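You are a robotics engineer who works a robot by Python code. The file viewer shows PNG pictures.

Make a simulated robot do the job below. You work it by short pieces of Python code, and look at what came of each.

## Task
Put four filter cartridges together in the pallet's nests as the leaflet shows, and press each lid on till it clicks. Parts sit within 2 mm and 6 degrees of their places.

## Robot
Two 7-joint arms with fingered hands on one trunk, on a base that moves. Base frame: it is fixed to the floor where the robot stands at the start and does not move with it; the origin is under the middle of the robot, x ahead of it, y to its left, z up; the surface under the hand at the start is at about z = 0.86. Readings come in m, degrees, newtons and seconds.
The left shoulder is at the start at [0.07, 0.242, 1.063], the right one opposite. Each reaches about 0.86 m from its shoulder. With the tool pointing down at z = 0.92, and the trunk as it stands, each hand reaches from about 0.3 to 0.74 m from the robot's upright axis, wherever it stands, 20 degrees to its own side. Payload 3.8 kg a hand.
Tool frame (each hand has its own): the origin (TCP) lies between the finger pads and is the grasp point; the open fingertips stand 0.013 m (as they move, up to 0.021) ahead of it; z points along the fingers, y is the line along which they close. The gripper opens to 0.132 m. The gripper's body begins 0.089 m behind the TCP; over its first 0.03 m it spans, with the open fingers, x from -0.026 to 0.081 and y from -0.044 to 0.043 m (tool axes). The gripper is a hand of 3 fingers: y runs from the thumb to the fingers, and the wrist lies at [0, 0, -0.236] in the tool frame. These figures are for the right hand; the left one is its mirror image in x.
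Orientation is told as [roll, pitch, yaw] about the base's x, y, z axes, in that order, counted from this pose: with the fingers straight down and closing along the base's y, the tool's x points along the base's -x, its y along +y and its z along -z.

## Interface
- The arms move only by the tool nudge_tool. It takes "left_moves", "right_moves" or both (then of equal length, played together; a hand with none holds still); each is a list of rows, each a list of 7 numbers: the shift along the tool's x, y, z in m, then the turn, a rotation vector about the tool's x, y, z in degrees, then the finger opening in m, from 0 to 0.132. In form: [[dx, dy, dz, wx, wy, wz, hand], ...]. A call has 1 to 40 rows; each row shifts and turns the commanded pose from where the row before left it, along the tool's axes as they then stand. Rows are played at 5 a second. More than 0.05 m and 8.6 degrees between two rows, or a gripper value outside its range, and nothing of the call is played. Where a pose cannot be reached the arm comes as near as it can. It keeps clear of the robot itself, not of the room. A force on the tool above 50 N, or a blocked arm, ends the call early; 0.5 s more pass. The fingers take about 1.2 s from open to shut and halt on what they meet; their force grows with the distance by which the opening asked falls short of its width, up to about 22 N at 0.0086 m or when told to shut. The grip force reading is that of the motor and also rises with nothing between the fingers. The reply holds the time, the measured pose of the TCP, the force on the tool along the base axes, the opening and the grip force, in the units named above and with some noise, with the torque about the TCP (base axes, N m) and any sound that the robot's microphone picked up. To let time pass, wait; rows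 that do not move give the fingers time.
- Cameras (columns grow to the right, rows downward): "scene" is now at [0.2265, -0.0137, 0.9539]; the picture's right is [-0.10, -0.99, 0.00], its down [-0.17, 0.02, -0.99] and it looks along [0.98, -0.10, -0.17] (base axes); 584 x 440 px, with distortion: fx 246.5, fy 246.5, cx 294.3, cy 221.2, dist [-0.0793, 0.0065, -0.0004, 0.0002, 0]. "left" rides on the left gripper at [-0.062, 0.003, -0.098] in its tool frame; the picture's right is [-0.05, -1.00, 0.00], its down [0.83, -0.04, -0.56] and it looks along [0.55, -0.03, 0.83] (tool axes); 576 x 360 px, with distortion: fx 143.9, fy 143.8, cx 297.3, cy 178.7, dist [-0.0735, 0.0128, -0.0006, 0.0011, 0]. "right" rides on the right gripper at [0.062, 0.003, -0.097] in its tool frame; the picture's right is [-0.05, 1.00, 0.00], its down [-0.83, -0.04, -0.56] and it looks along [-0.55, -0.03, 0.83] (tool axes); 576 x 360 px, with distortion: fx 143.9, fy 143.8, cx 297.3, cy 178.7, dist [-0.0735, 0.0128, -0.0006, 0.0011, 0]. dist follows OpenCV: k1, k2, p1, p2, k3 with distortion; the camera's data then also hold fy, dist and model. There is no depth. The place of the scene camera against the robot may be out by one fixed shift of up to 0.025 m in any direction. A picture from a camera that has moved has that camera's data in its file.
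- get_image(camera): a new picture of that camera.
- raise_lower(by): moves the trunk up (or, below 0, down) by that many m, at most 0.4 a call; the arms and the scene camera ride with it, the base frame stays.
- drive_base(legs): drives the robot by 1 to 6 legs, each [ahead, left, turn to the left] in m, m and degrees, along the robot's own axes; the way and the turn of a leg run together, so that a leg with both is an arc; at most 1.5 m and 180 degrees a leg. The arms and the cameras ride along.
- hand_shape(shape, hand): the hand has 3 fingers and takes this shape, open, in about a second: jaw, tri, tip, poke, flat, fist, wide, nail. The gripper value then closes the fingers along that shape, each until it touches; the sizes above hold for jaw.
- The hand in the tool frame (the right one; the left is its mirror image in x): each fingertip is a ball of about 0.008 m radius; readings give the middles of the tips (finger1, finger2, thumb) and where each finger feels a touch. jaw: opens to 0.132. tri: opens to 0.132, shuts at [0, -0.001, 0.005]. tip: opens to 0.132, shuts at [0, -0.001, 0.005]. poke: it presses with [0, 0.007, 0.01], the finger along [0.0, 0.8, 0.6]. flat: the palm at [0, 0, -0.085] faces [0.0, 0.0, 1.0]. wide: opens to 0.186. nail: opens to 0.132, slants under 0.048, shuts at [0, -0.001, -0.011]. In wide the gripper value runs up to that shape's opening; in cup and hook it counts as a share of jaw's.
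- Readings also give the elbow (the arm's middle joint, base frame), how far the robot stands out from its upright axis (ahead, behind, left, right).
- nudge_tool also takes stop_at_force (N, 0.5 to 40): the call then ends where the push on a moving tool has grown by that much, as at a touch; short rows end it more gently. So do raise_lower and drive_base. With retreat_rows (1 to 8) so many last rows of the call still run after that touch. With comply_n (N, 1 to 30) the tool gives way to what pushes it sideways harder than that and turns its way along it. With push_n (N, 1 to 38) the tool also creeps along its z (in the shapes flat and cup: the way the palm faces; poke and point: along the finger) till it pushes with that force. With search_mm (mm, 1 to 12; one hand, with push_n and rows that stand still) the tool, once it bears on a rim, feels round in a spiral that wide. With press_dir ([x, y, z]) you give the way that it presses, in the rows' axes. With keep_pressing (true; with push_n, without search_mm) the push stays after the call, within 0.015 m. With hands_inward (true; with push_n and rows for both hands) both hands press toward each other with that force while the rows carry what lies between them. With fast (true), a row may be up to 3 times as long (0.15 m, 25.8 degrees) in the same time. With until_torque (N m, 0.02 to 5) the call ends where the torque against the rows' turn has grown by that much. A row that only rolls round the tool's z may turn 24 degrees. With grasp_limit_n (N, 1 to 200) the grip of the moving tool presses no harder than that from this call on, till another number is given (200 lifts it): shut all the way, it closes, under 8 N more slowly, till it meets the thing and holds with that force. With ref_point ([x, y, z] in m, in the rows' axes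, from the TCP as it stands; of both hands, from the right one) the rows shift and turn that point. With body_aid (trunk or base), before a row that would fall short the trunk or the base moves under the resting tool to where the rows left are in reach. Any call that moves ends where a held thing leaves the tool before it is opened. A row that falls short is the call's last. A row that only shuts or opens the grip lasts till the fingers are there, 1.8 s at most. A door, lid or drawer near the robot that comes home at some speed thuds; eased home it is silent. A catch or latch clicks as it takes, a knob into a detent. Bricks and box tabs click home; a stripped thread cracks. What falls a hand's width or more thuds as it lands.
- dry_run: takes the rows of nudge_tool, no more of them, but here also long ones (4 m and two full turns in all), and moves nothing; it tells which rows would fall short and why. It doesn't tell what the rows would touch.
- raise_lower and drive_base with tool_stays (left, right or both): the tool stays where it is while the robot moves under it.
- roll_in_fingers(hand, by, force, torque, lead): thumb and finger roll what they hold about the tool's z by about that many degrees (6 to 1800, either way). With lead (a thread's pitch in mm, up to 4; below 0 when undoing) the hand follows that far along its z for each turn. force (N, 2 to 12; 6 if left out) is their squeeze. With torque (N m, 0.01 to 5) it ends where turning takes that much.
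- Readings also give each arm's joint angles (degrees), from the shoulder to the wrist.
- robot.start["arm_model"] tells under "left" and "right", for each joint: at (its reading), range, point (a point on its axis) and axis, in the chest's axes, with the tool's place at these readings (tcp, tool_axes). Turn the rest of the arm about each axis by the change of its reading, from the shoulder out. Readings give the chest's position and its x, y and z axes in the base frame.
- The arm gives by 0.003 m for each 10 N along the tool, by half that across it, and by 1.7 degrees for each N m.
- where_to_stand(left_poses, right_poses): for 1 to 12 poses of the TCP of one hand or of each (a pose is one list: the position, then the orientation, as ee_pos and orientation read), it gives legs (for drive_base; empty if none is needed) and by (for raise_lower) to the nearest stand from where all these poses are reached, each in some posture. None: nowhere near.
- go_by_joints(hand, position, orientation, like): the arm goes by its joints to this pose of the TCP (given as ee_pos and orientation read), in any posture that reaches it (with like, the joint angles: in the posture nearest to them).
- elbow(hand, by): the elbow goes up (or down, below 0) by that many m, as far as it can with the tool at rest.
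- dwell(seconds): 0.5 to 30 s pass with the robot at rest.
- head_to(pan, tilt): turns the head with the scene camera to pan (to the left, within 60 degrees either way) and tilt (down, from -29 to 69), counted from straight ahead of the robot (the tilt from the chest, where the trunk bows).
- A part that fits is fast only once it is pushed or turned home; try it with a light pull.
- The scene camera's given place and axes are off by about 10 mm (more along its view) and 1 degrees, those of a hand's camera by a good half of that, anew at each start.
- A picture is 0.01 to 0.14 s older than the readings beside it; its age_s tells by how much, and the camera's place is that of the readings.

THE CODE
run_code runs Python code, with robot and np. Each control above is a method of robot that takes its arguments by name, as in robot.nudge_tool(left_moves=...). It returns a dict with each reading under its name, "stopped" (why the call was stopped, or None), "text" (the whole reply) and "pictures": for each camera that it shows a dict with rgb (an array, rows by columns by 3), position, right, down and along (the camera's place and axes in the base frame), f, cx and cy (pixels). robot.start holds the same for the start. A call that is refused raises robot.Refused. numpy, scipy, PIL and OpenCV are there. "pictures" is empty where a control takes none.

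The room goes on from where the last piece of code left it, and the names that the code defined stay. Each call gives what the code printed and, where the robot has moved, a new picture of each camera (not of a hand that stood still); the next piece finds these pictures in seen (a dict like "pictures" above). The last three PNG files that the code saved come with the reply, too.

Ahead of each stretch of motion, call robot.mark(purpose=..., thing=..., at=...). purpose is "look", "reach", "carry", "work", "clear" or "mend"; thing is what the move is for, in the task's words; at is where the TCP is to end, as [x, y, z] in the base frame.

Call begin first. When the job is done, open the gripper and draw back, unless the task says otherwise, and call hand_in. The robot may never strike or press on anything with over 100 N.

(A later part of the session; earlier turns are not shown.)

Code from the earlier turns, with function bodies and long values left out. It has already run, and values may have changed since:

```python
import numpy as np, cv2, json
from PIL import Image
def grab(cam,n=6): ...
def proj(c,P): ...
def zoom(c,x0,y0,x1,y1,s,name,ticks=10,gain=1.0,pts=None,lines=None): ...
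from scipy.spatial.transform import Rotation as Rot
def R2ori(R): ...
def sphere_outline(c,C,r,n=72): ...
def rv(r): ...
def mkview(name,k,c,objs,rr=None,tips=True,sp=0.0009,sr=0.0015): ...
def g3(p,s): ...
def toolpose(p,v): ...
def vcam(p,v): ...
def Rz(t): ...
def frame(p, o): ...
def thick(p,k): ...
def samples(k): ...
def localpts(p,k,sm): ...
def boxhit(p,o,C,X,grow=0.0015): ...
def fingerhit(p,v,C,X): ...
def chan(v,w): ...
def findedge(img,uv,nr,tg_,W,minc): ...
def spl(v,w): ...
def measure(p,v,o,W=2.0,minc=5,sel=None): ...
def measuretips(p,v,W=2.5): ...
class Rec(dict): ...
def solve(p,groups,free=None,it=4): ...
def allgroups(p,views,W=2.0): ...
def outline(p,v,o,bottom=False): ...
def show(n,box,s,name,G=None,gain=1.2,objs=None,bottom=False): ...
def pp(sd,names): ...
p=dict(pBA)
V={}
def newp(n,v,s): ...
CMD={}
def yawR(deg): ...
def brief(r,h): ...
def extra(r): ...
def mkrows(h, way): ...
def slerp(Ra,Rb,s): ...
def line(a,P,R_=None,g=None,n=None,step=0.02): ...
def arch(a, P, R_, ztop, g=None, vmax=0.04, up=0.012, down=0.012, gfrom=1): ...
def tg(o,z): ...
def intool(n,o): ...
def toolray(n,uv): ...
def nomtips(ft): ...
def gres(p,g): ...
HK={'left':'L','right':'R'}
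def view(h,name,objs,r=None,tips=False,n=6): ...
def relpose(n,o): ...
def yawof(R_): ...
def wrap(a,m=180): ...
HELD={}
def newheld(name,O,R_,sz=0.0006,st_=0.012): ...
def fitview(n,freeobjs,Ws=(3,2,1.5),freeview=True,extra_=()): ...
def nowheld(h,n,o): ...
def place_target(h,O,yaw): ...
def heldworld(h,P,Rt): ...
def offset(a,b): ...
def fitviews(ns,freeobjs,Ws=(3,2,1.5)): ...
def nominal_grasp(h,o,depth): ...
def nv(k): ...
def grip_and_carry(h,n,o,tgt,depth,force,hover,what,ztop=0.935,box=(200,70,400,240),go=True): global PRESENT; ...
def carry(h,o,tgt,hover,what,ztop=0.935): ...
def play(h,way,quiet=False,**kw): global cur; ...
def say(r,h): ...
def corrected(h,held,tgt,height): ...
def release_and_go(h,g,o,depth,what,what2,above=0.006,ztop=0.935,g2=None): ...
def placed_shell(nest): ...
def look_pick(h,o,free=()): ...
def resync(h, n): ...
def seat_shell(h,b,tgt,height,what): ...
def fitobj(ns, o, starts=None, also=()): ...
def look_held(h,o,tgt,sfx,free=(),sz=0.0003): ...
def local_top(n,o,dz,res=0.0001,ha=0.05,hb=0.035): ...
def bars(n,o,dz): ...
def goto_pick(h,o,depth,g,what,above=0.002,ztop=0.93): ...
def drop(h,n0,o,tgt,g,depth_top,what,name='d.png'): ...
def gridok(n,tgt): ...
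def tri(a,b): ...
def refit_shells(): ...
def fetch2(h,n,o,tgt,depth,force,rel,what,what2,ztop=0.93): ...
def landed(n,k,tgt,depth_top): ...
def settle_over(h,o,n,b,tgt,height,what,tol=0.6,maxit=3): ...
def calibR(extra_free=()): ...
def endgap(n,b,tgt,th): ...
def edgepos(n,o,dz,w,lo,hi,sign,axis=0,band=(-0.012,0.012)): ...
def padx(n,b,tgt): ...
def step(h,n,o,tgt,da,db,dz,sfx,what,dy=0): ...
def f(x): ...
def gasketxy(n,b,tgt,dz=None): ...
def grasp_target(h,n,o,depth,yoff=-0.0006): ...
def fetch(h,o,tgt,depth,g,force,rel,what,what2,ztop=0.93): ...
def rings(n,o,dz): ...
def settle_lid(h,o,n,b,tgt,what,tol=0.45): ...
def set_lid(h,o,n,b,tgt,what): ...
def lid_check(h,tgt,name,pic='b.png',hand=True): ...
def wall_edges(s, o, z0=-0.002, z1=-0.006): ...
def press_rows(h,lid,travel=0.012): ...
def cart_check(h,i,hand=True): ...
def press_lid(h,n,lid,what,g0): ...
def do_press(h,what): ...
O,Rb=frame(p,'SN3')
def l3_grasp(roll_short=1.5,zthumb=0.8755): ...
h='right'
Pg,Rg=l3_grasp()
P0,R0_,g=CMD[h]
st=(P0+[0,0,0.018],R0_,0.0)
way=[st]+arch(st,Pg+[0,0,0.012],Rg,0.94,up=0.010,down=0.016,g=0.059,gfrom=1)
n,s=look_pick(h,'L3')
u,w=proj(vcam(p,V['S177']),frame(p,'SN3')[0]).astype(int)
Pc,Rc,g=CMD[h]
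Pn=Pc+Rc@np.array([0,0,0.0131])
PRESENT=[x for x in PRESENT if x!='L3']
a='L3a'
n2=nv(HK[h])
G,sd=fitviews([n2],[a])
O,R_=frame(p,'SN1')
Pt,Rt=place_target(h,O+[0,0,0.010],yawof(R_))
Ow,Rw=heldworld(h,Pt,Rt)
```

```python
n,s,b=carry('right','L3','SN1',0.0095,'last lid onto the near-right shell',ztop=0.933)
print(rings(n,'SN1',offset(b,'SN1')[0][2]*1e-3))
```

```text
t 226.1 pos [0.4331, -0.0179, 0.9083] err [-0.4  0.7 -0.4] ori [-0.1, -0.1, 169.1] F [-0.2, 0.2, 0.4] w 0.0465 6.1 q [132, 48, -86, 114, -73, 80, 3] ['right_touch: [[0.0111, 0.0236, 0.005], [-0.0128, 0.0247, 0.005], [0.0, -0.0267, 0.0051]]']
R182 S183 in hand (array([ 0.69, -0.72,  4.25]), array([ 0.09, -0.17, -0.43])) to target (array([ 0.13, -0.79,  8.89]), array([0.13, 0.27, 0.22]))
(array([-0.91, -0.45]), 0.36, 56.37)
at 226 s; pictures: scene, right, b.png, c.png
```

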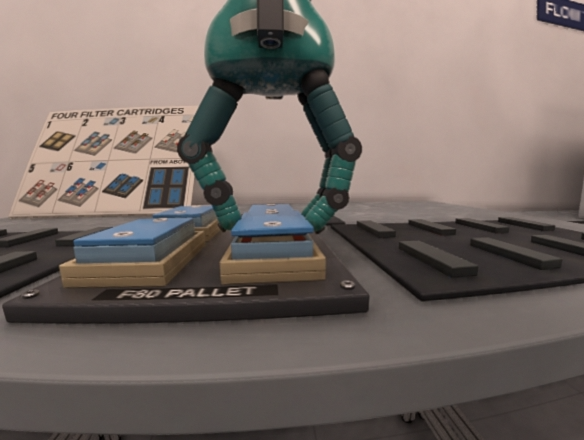

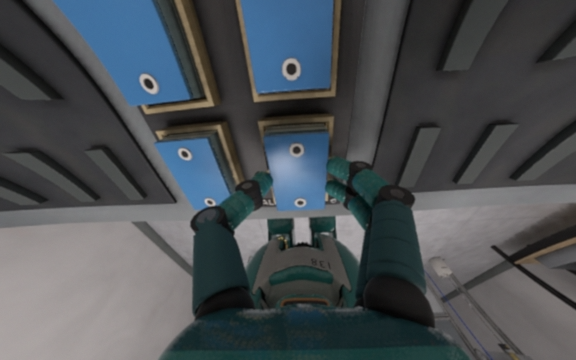

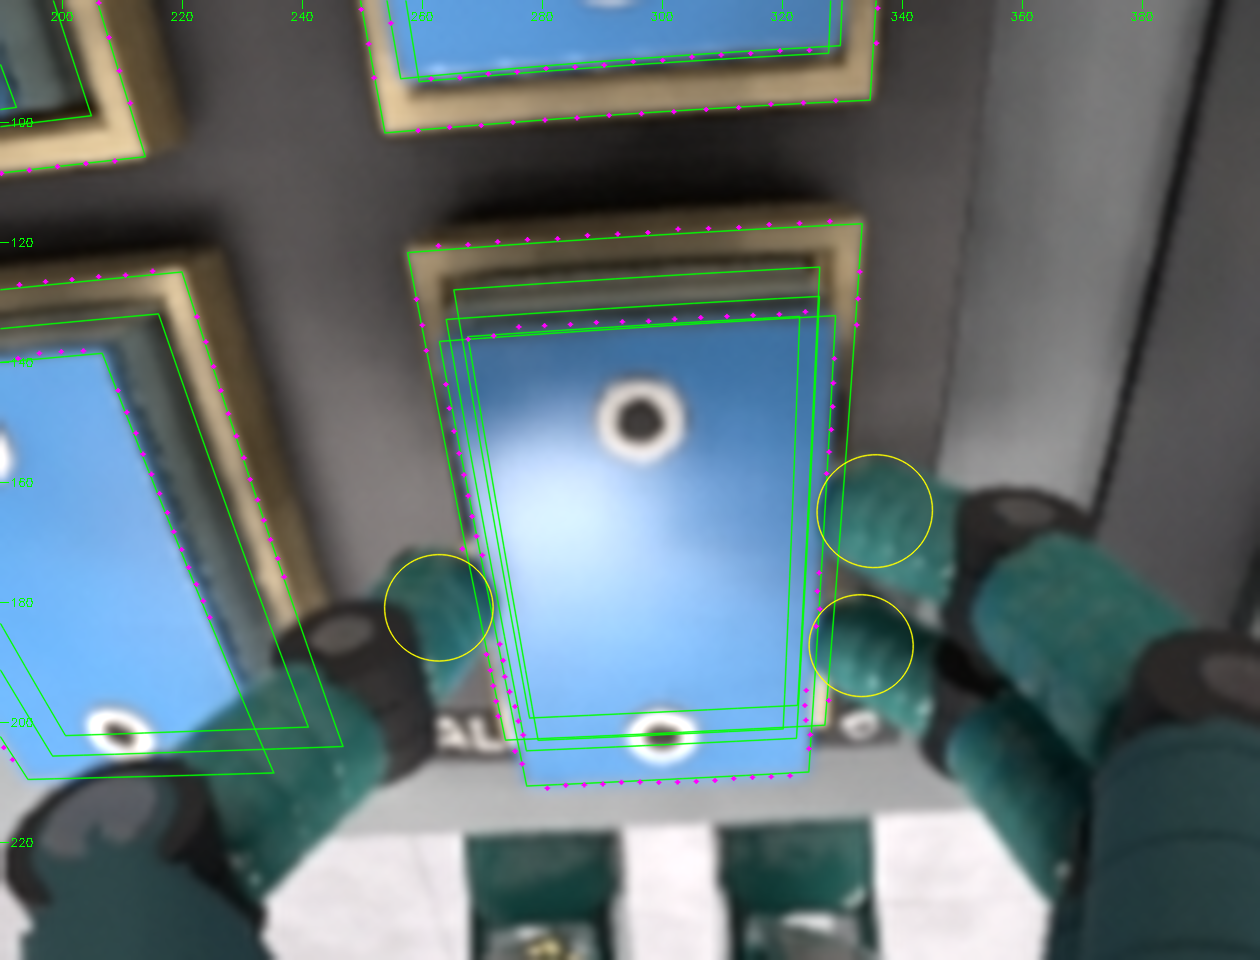

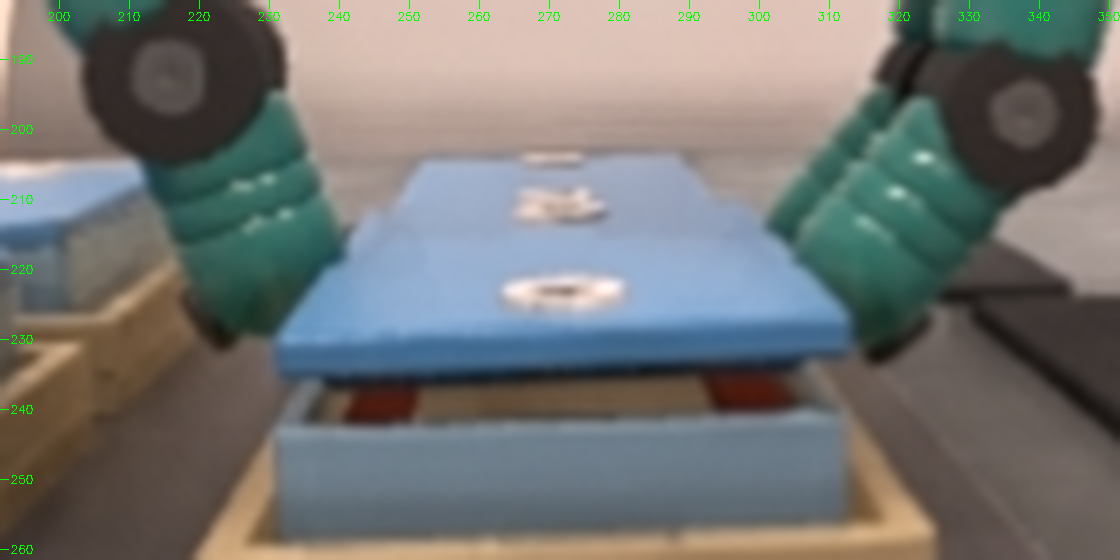

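```python
im=grab('scene',8);s=nv('S');mkview(s,'S',im,PRESENT+[b])
G,sd=fitviews([n,s],[b],Ws=(2,1.5));print(offset(b,'SN1'),intool(n,b))
A=zoom(im,215,200,330,270,12,None,gain=1.5,ticks=0);B=show(s,(215,200,330,270),12,None,G,objs=[b,'SN1'],gain=1.5)
Image.fromarray(np.vstack([A,B])).save('a.png')
```

```text
(array([-0.09, -0.7 ,  8.54]), array([-0.18,  0.2 ,  0.11])) (array([ 0.48, -0.82,  4.52]), array([-0.26, -0.13, -0.31]))
at 226 s; pictures: a.png
```

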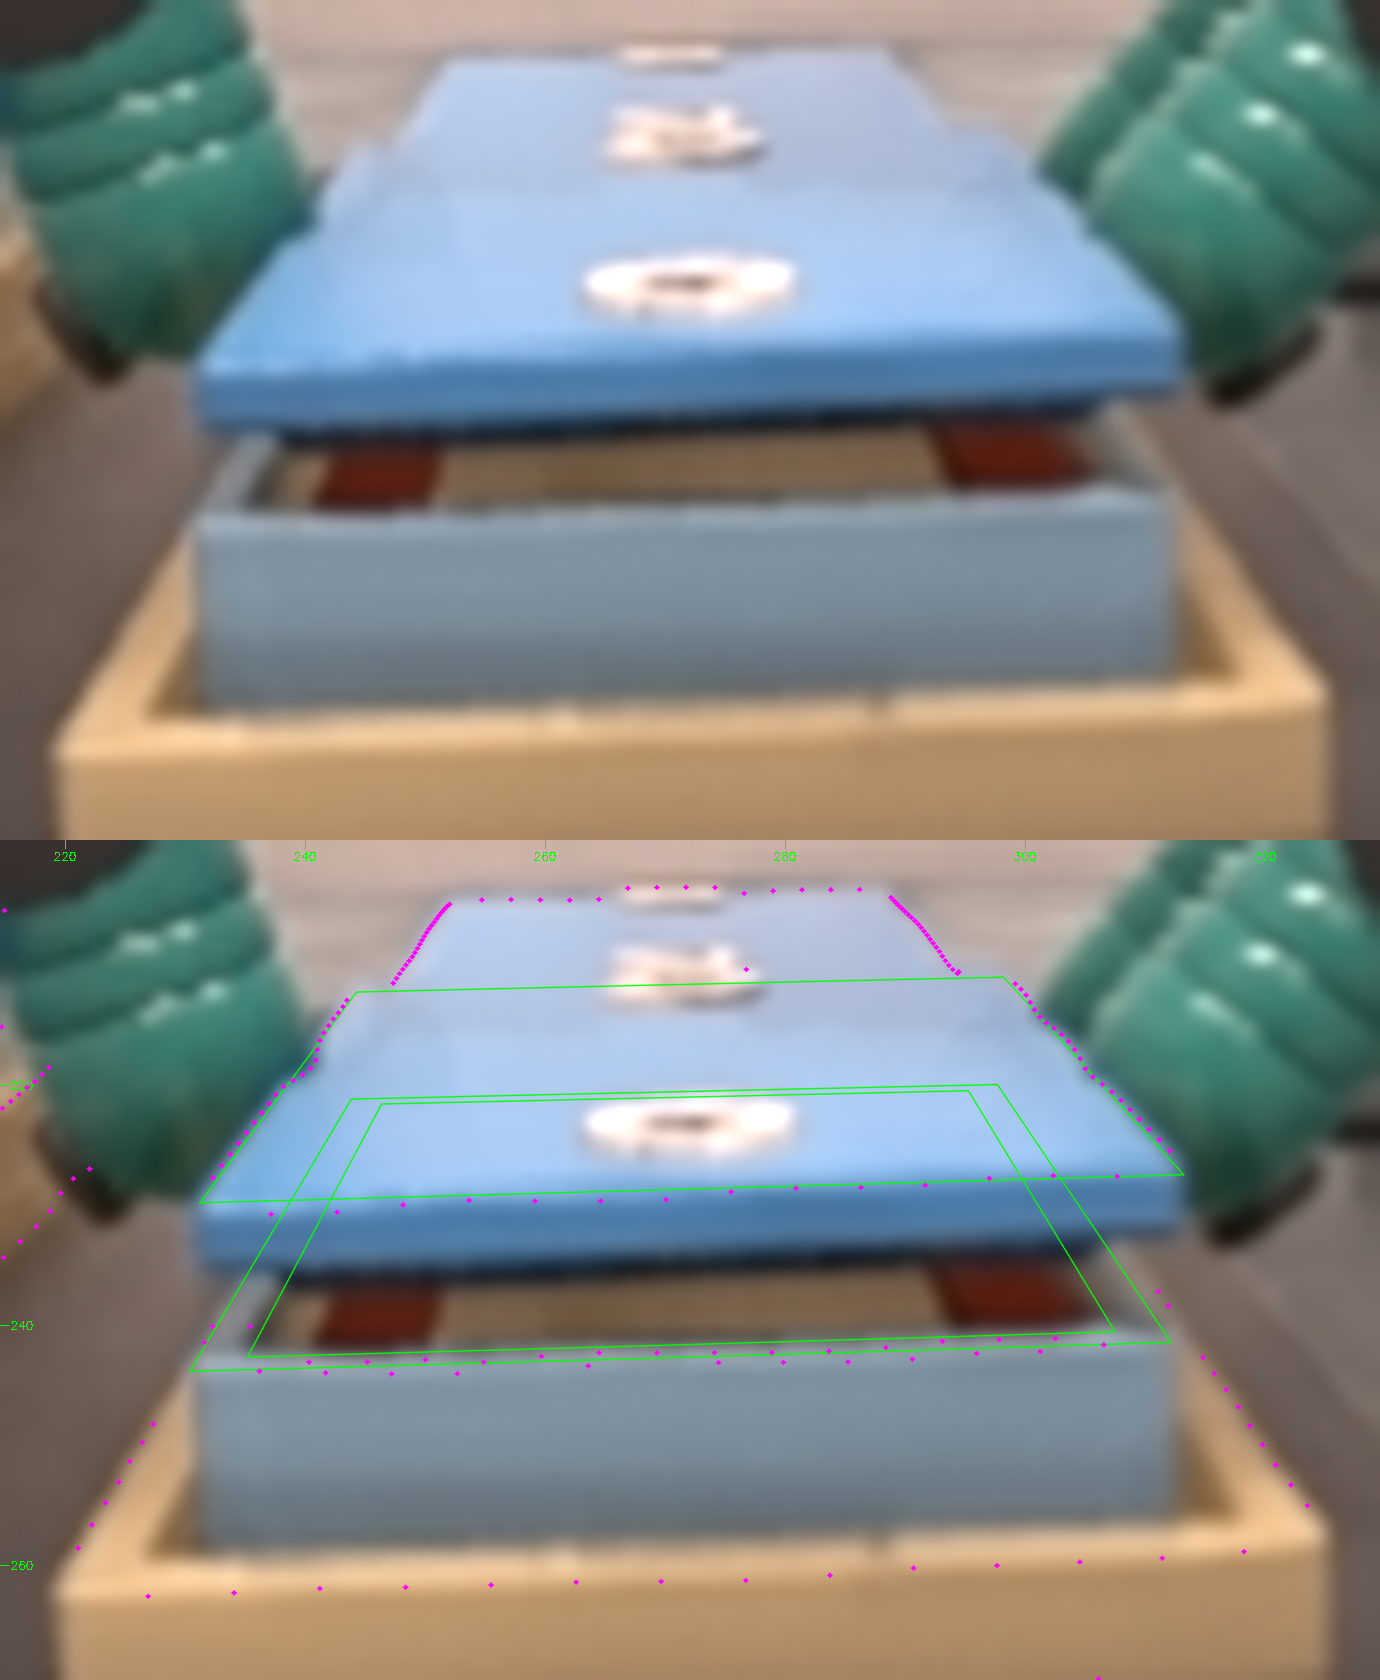

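```python
resync(h,n);Pc,Rc,g=CMD[h];Rs=frame(p,'SN1')[1]
Pn=Pc+Rs@np.array([0,0.0003,-0.0013])
robot.mark(purpose='carry',thing='last lid onto the near-right shell',at=Pn.tolist());play(h,[(Pn,Rc,0.0),(Pn,Rc,0.0)])
n,s,b=look_held(h,'L3','SN1','c');print(rings(n,'SN1',offset(b,'SN1')[0][2]*1e-3))
A=zoom(grab('scene',8),215,200,330,270,12,'c.png',gain=1.5)
```

```text
t 226.5 pos [0.4336, -0.0192, 0.907] err [ 0.5  0.  -0.2] ori [-0.2, -0.1, 169.1] F [0.7, -0.3, -0.6] w 0.0465 6.5 q [132, 48, -86, 114, -73, 80, 3] ['right_touch: [[0.0103, 0.0238, 0.0051], [-0.0121, 0.0243, 0.005], [-0.0004, -0.0259, 0.0054]]']
R185 S186 in hand (array([ 0.68, -0.85,  4.22]), array([ 0.06, -0.11, -0.23])) to target (array([ 0.11, -0.8 ,  7.61]), array([0.16, 0.19, 0.01]))
(array([-0.9, -0.6]), 0.34, 56.33)
at 227 s; pictures: scene, b.png, c.png
```

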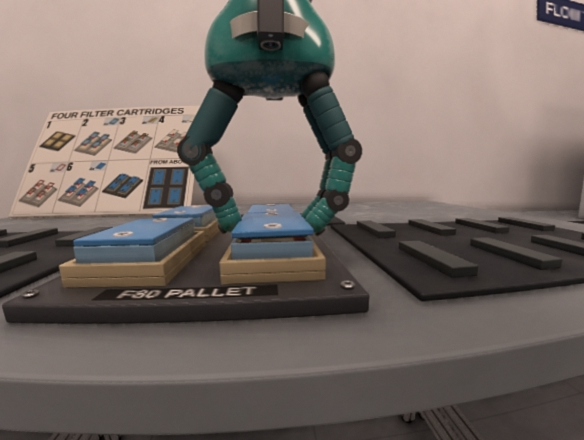

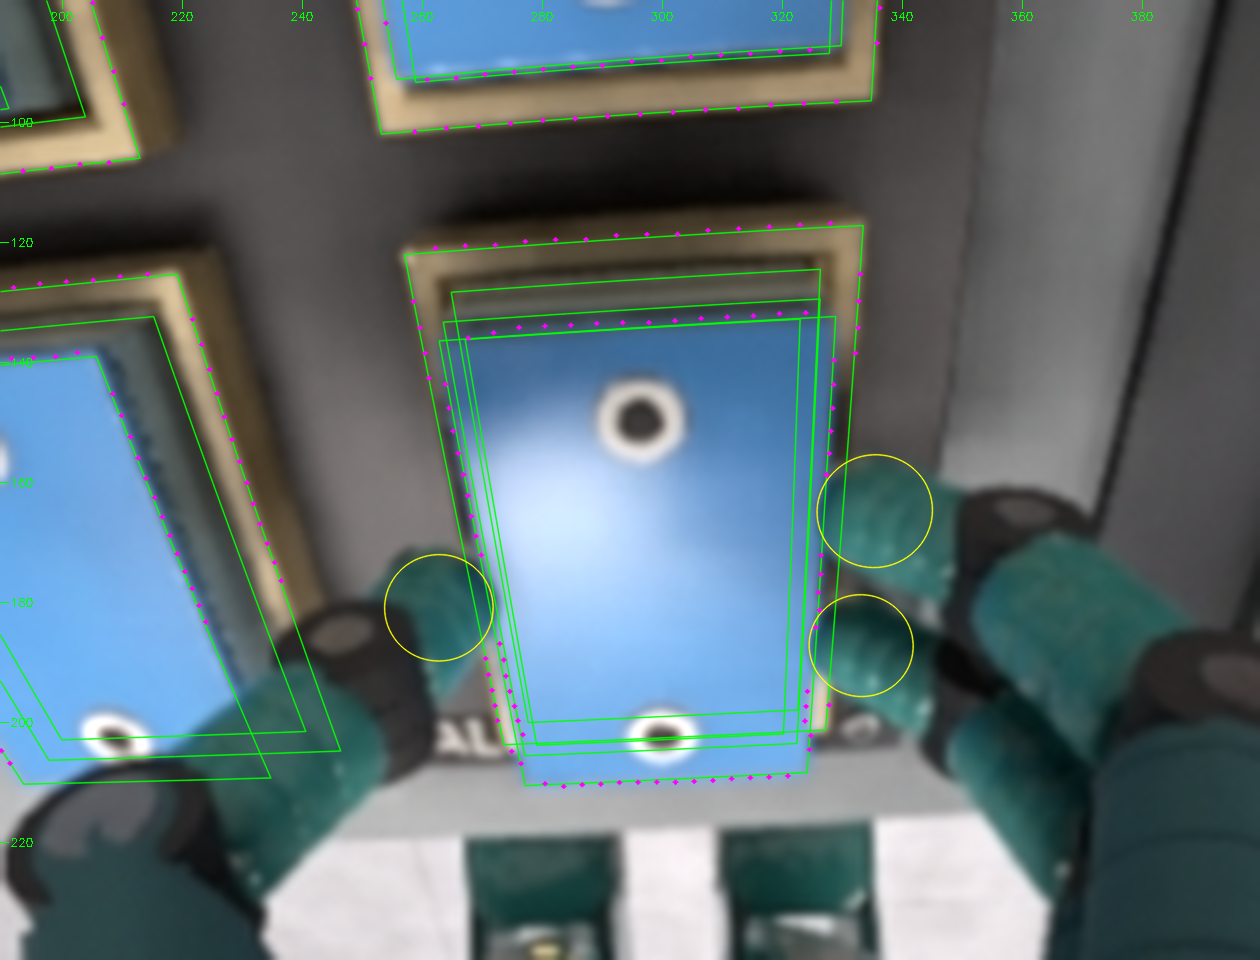

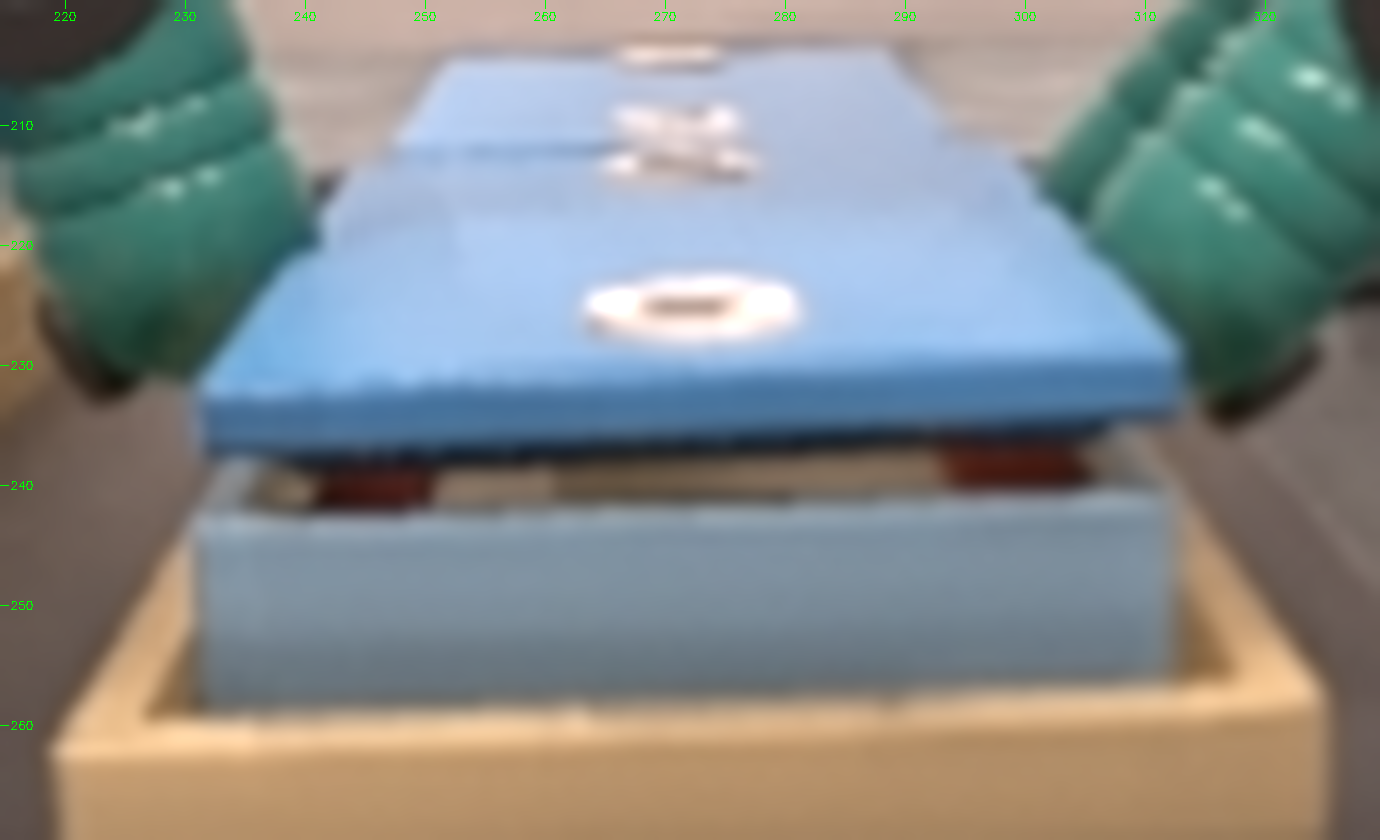

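```python
resync('right',n)
P_,R_c,_=CMD['right']
robot.mark(purpose='carry',thing='last lid onto the near-right shell',at=P_.tolist())
r=play('right',[(P_,R_c,0.060),(P_,R_c,0.060)])
n=lid_check('right','SN1','LN1')
show(n,(190,80,400,240),6,'a.png',None,gain=1.5)
A=zoom(grab('scene',8),215,200,330,270,12,'c.png',gain=1.5)
```

```text
t 227.9 pos [0.4336, -0.0192, 0.9072] err [ 0.6  0.4 -0.1] ori [-0.2, -0.1, 169.1] F [0.1, 0.3, 0.1] w 0.0593 0.1 q [132, 48, -86, 114, -73, 80, 3] ['right_mean force: [0.13, -0.04, -0.03]']
['R187', 'S188'] LN1 to shell [-0.17 -0.53  5.29] [-0.3  -0.06  0.23] rings (array([-0.82, -0.51]), 0.55, 56.62)
at 228 s; pictures: scene, right, b.png, a.png, c.png
```

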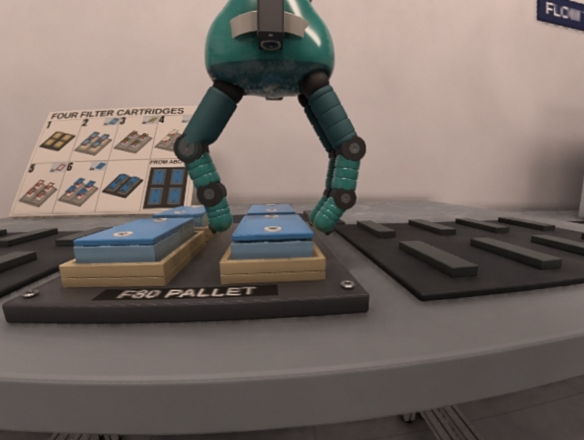

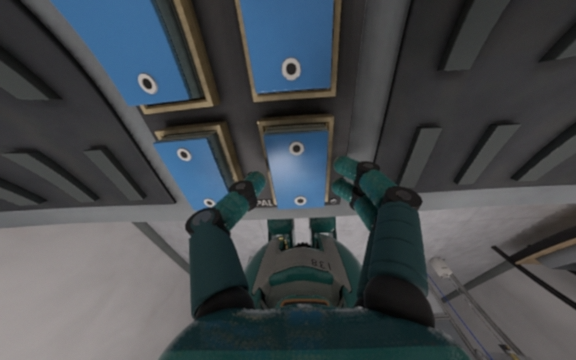

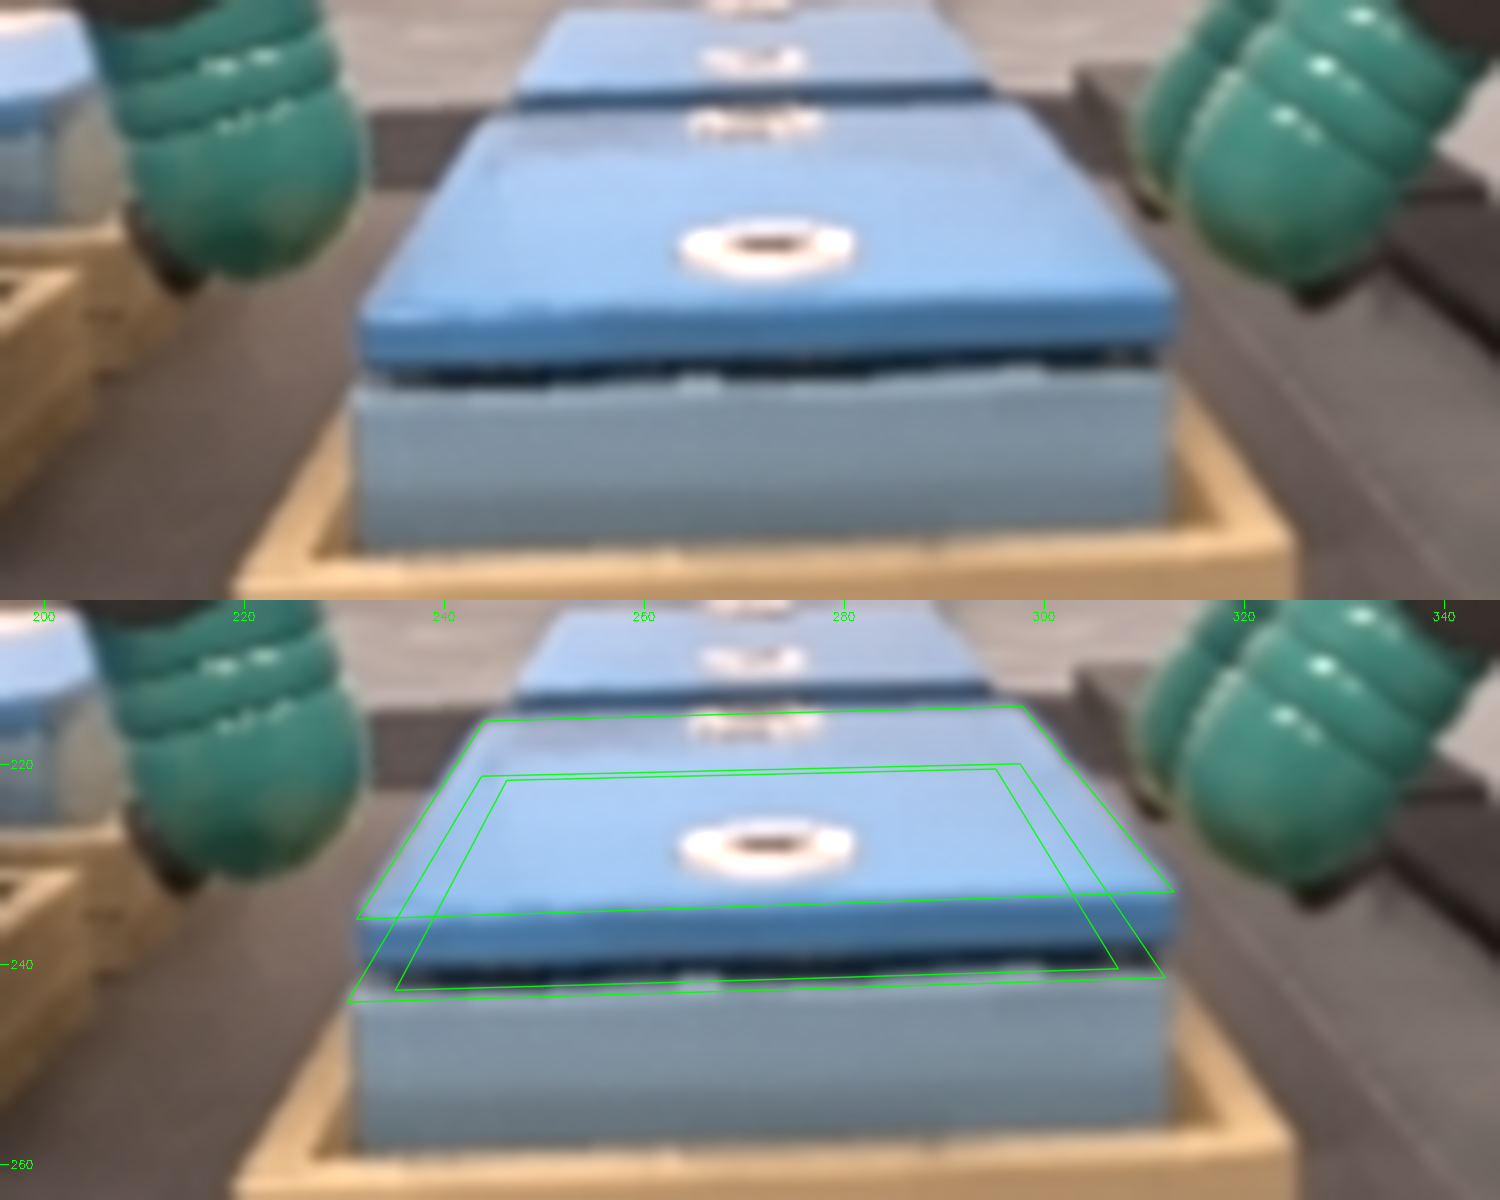

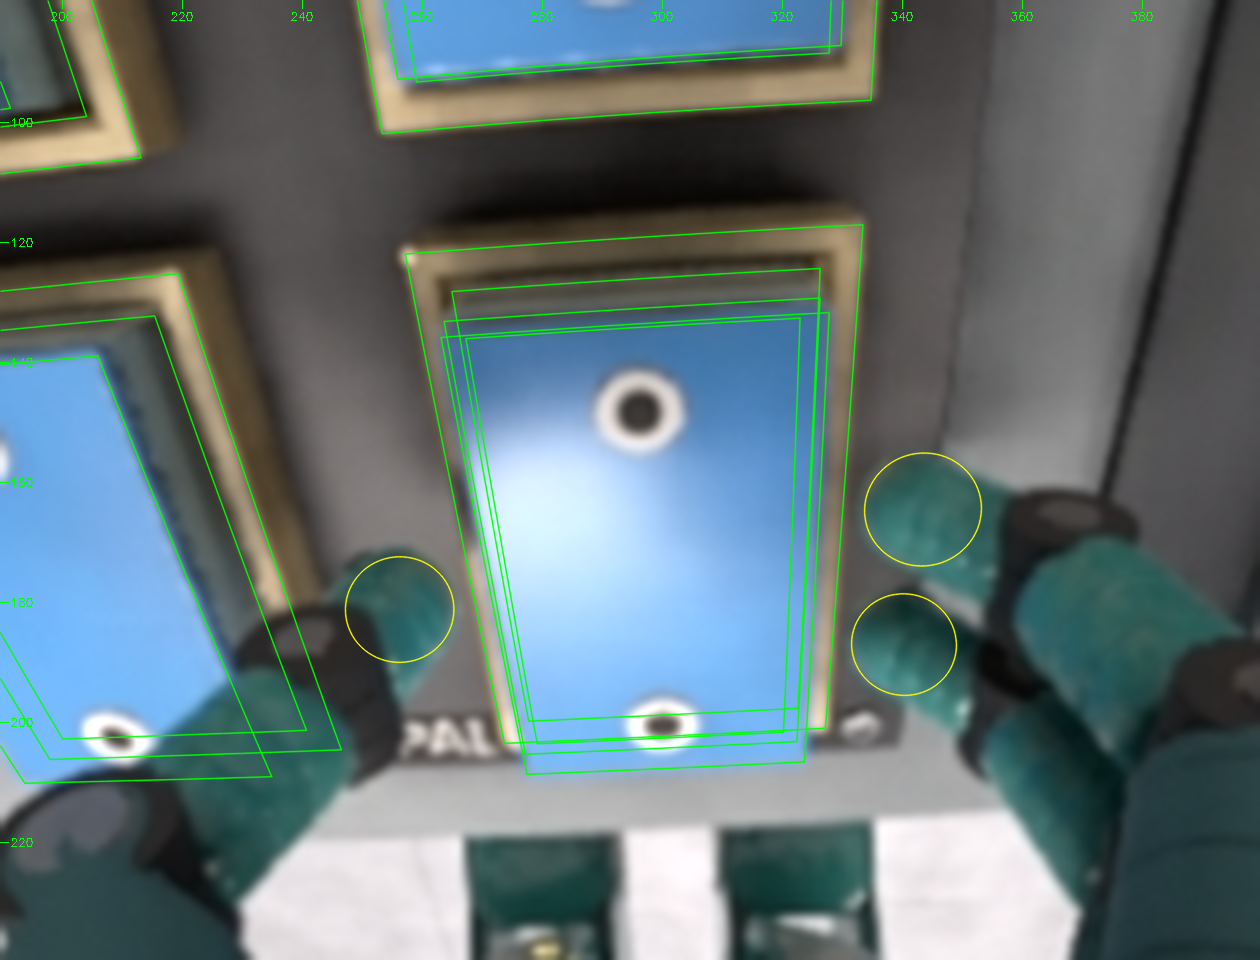

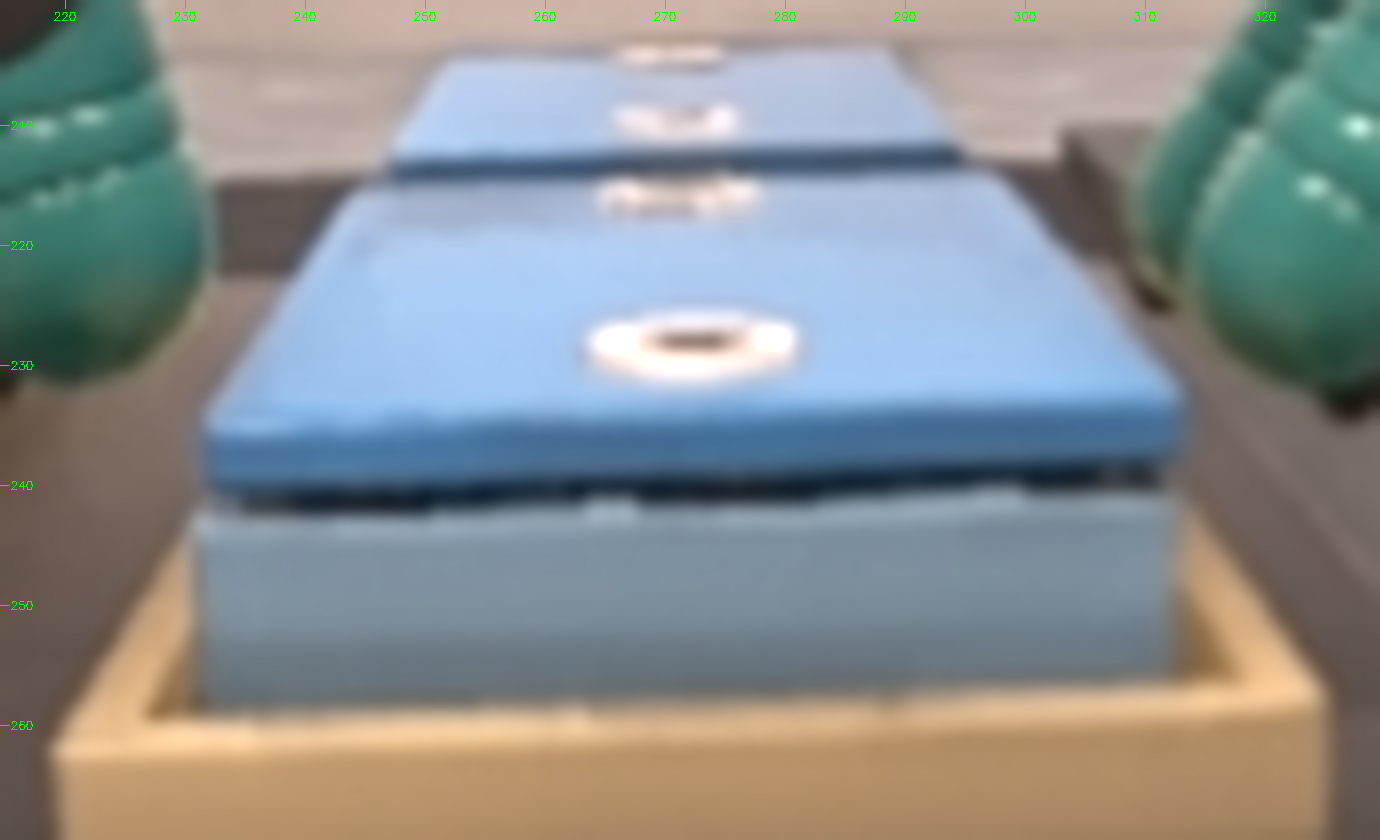

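```python
r,Ph,Rt_,n2=press_lid('right',n,'LN1','lid of the near-right cartridge',0.06)
print(frame(p,'LN1')[0], r['right_contact_force'])
if np.linalg.norm(r['right_contact_force'])<2 and np.linalg.norm(np.array(r['right_ee_pos'])-Ph)<0.004:
    r=do_press('right','press the near-right lid till it clicks')
A=zoom(grab('scene',8),215,200,330,270,12,'c.png',gain=1.5)
```

```text
t 229.2 pos [0.4338, -0.0142, 0.9198] err [-0.2  2.4 -0.9] ori [-0.2, -0.1, 169.1] F [-0.3, 0.0, -0.1] w 0.0437 0.1 q [132, 48, -86, 113, -72, 80, 2] []
tips [[0.0123, 0.0294, 0.0058], [-0.0118, 0.03, 0.0044], [0.0, -0.0306, 0.0042]] target [ 0.434  -0.0166  0.9207]
[ 0.43360416 -0.01860645  0.90070826] [-0.3, 0.0, -0.1]
t 232.5 pos [0.4341, -0.0154, 0.9115] err [0.1 1.2 6.8] ori [-0.3, 0.2, 169.0] F [-0.6, -2.4, 15.7] w 0.0 22.0 q [131, 47, -86, 113, -74, 80, 3] ['heard: snap']
['t: 232.5', 'right_ee_pos: [0.4341, -0.0154, 0.9115]', 'right_orientation: [-0.3, 0.2, 169.0]', 'right_contact_force: [-0.6, -2.4, 15.7]', 'right_torque: [-0.04, 0.05, 0.04]', 'right_grip_width: 0.0', 'right_finger_force: 22.0', 'right_shape: jaw', 'right_fingertips: [[0.0122, 0.0039, 0.003], [-0.0123, 0.003, 0.0035], [0.0, 0.0, -0.0002]]', 'right_joint angles: [131.1, 47.3, -86.0, 113.2, -73.7, 79.7, 2.8]', 'right_elbow: [0.3631, -0.3013, 1.1929]', "right joints allow a turn about the tool's z of: [190.0, -180.0]", 'trunk travel left (down, up): [-0.375, 0.107]', 'robot x, y, heading: [0.035, 0.0702, -10.1]']
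at 233 s; pictures: scene, right, c.png
```

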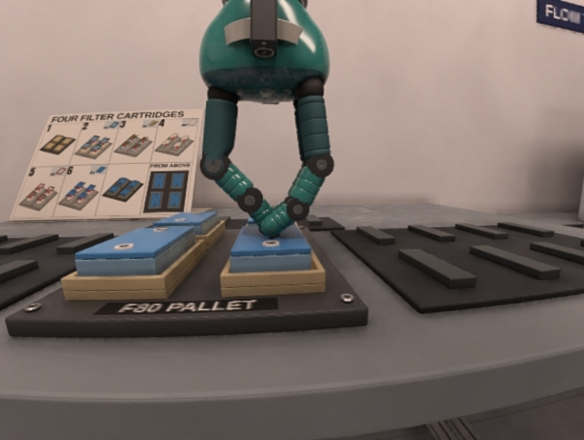

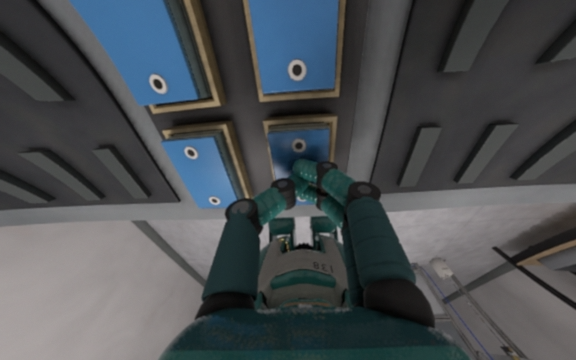

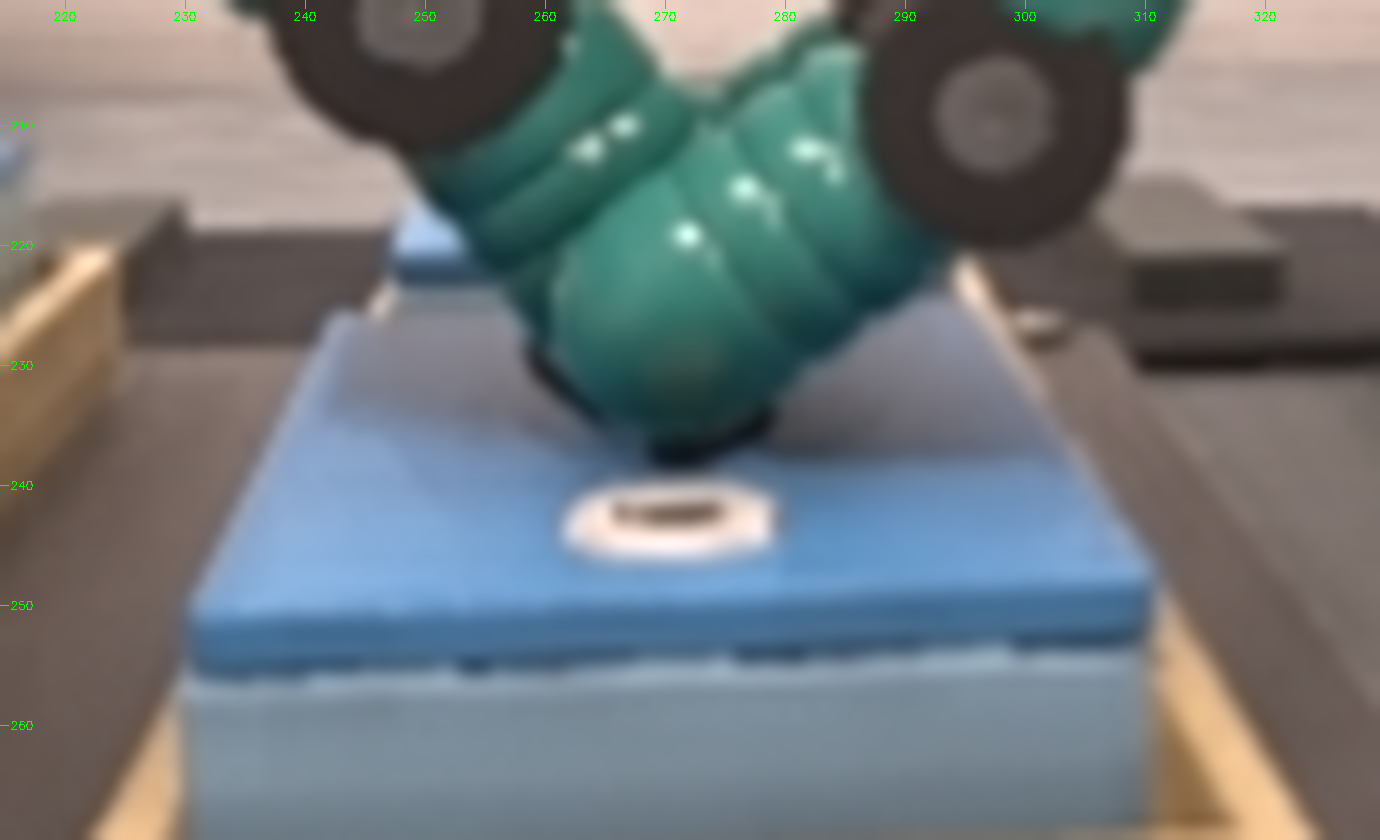

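```python
PRESENT=[o for o in PRESENT if o!='SN1']+['LN1']
P0,R0_,g=CMD[h]
Pu=P0+[0,0,0.036]
robot.mark(purpose='clear',thing='near-right cartridge',at=Pu.tolist())
r=play(h,[(P0+[0,0,0.016],R0_,0.0),(P0+[0,0,0.028],R0_,0.0),(Pu,R0_,0.062),(Pu,R0_,0.062)])
for i in range(4):
    O,Rb=frame(p,f'N{i}')
    if i==1: newheld('LN1',O+[0,0,0.0136],Rb,sz=0.001,st_=0.01)
print(PRESENT)
n=nv(HK[h]);view(h,n,PRESENT);s=nv('S');mkview(s,'S',grab('scene',8),PRESENT)
G,sd=fitviews([n,s],[f'LN{i}' for i in range(4)],Ws=(3,2,1.5))
for i in range(4):
    d,a=offset(f'LN{i}',f'N{i}')
    try: rg=rings(n,f'N{i}',d[2]*1e-3)
    except Exception as e: rg=e
    print(i,d,a,rg)
show(n,(100,0,400,230),5,'a.png',G,gain=1.5)
zoom(V[s]['c'],50,195,340,305,5,'b.png',gain=1.5)
```

```text
t 233.8 pos [0.4341, -0.0155, 0.9406] err [ 0.1  1.1 -0.1] ori [-0.3, -0.1, 169.0] F [1.0, -0.7, 0.0] w 0.0581 0.1 q [133, 48, -84, 112, -70, 83, 2] []
['N0', 'N1', 'N2', 'N3', 'LN0', 'LN2', 'LN3', 'LN1']
0 [ 0.12  0.77 13.67] [-0.19 -0.09  0.  ] (array([-0.29,  1.35]), 0.05, 56.93)
1 [-0.51  1.25 13.62] [-0.01 -0.18  0.66] (array([-0.71,  1.42]), 0.93, 56.53)
2 [ 0.59  1.99 13.4 ] [-0.69 -0.16 -0.36] (array([0.02, 1.31]), -2.78, 54.19)
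3 [-0.29  0.42 13.32] [0.1  0.06 0.39] (array([-0.06,  0.14]), -0.34, 56.12)
at 234 s; pictures: scene, right, a.png, b.png
```

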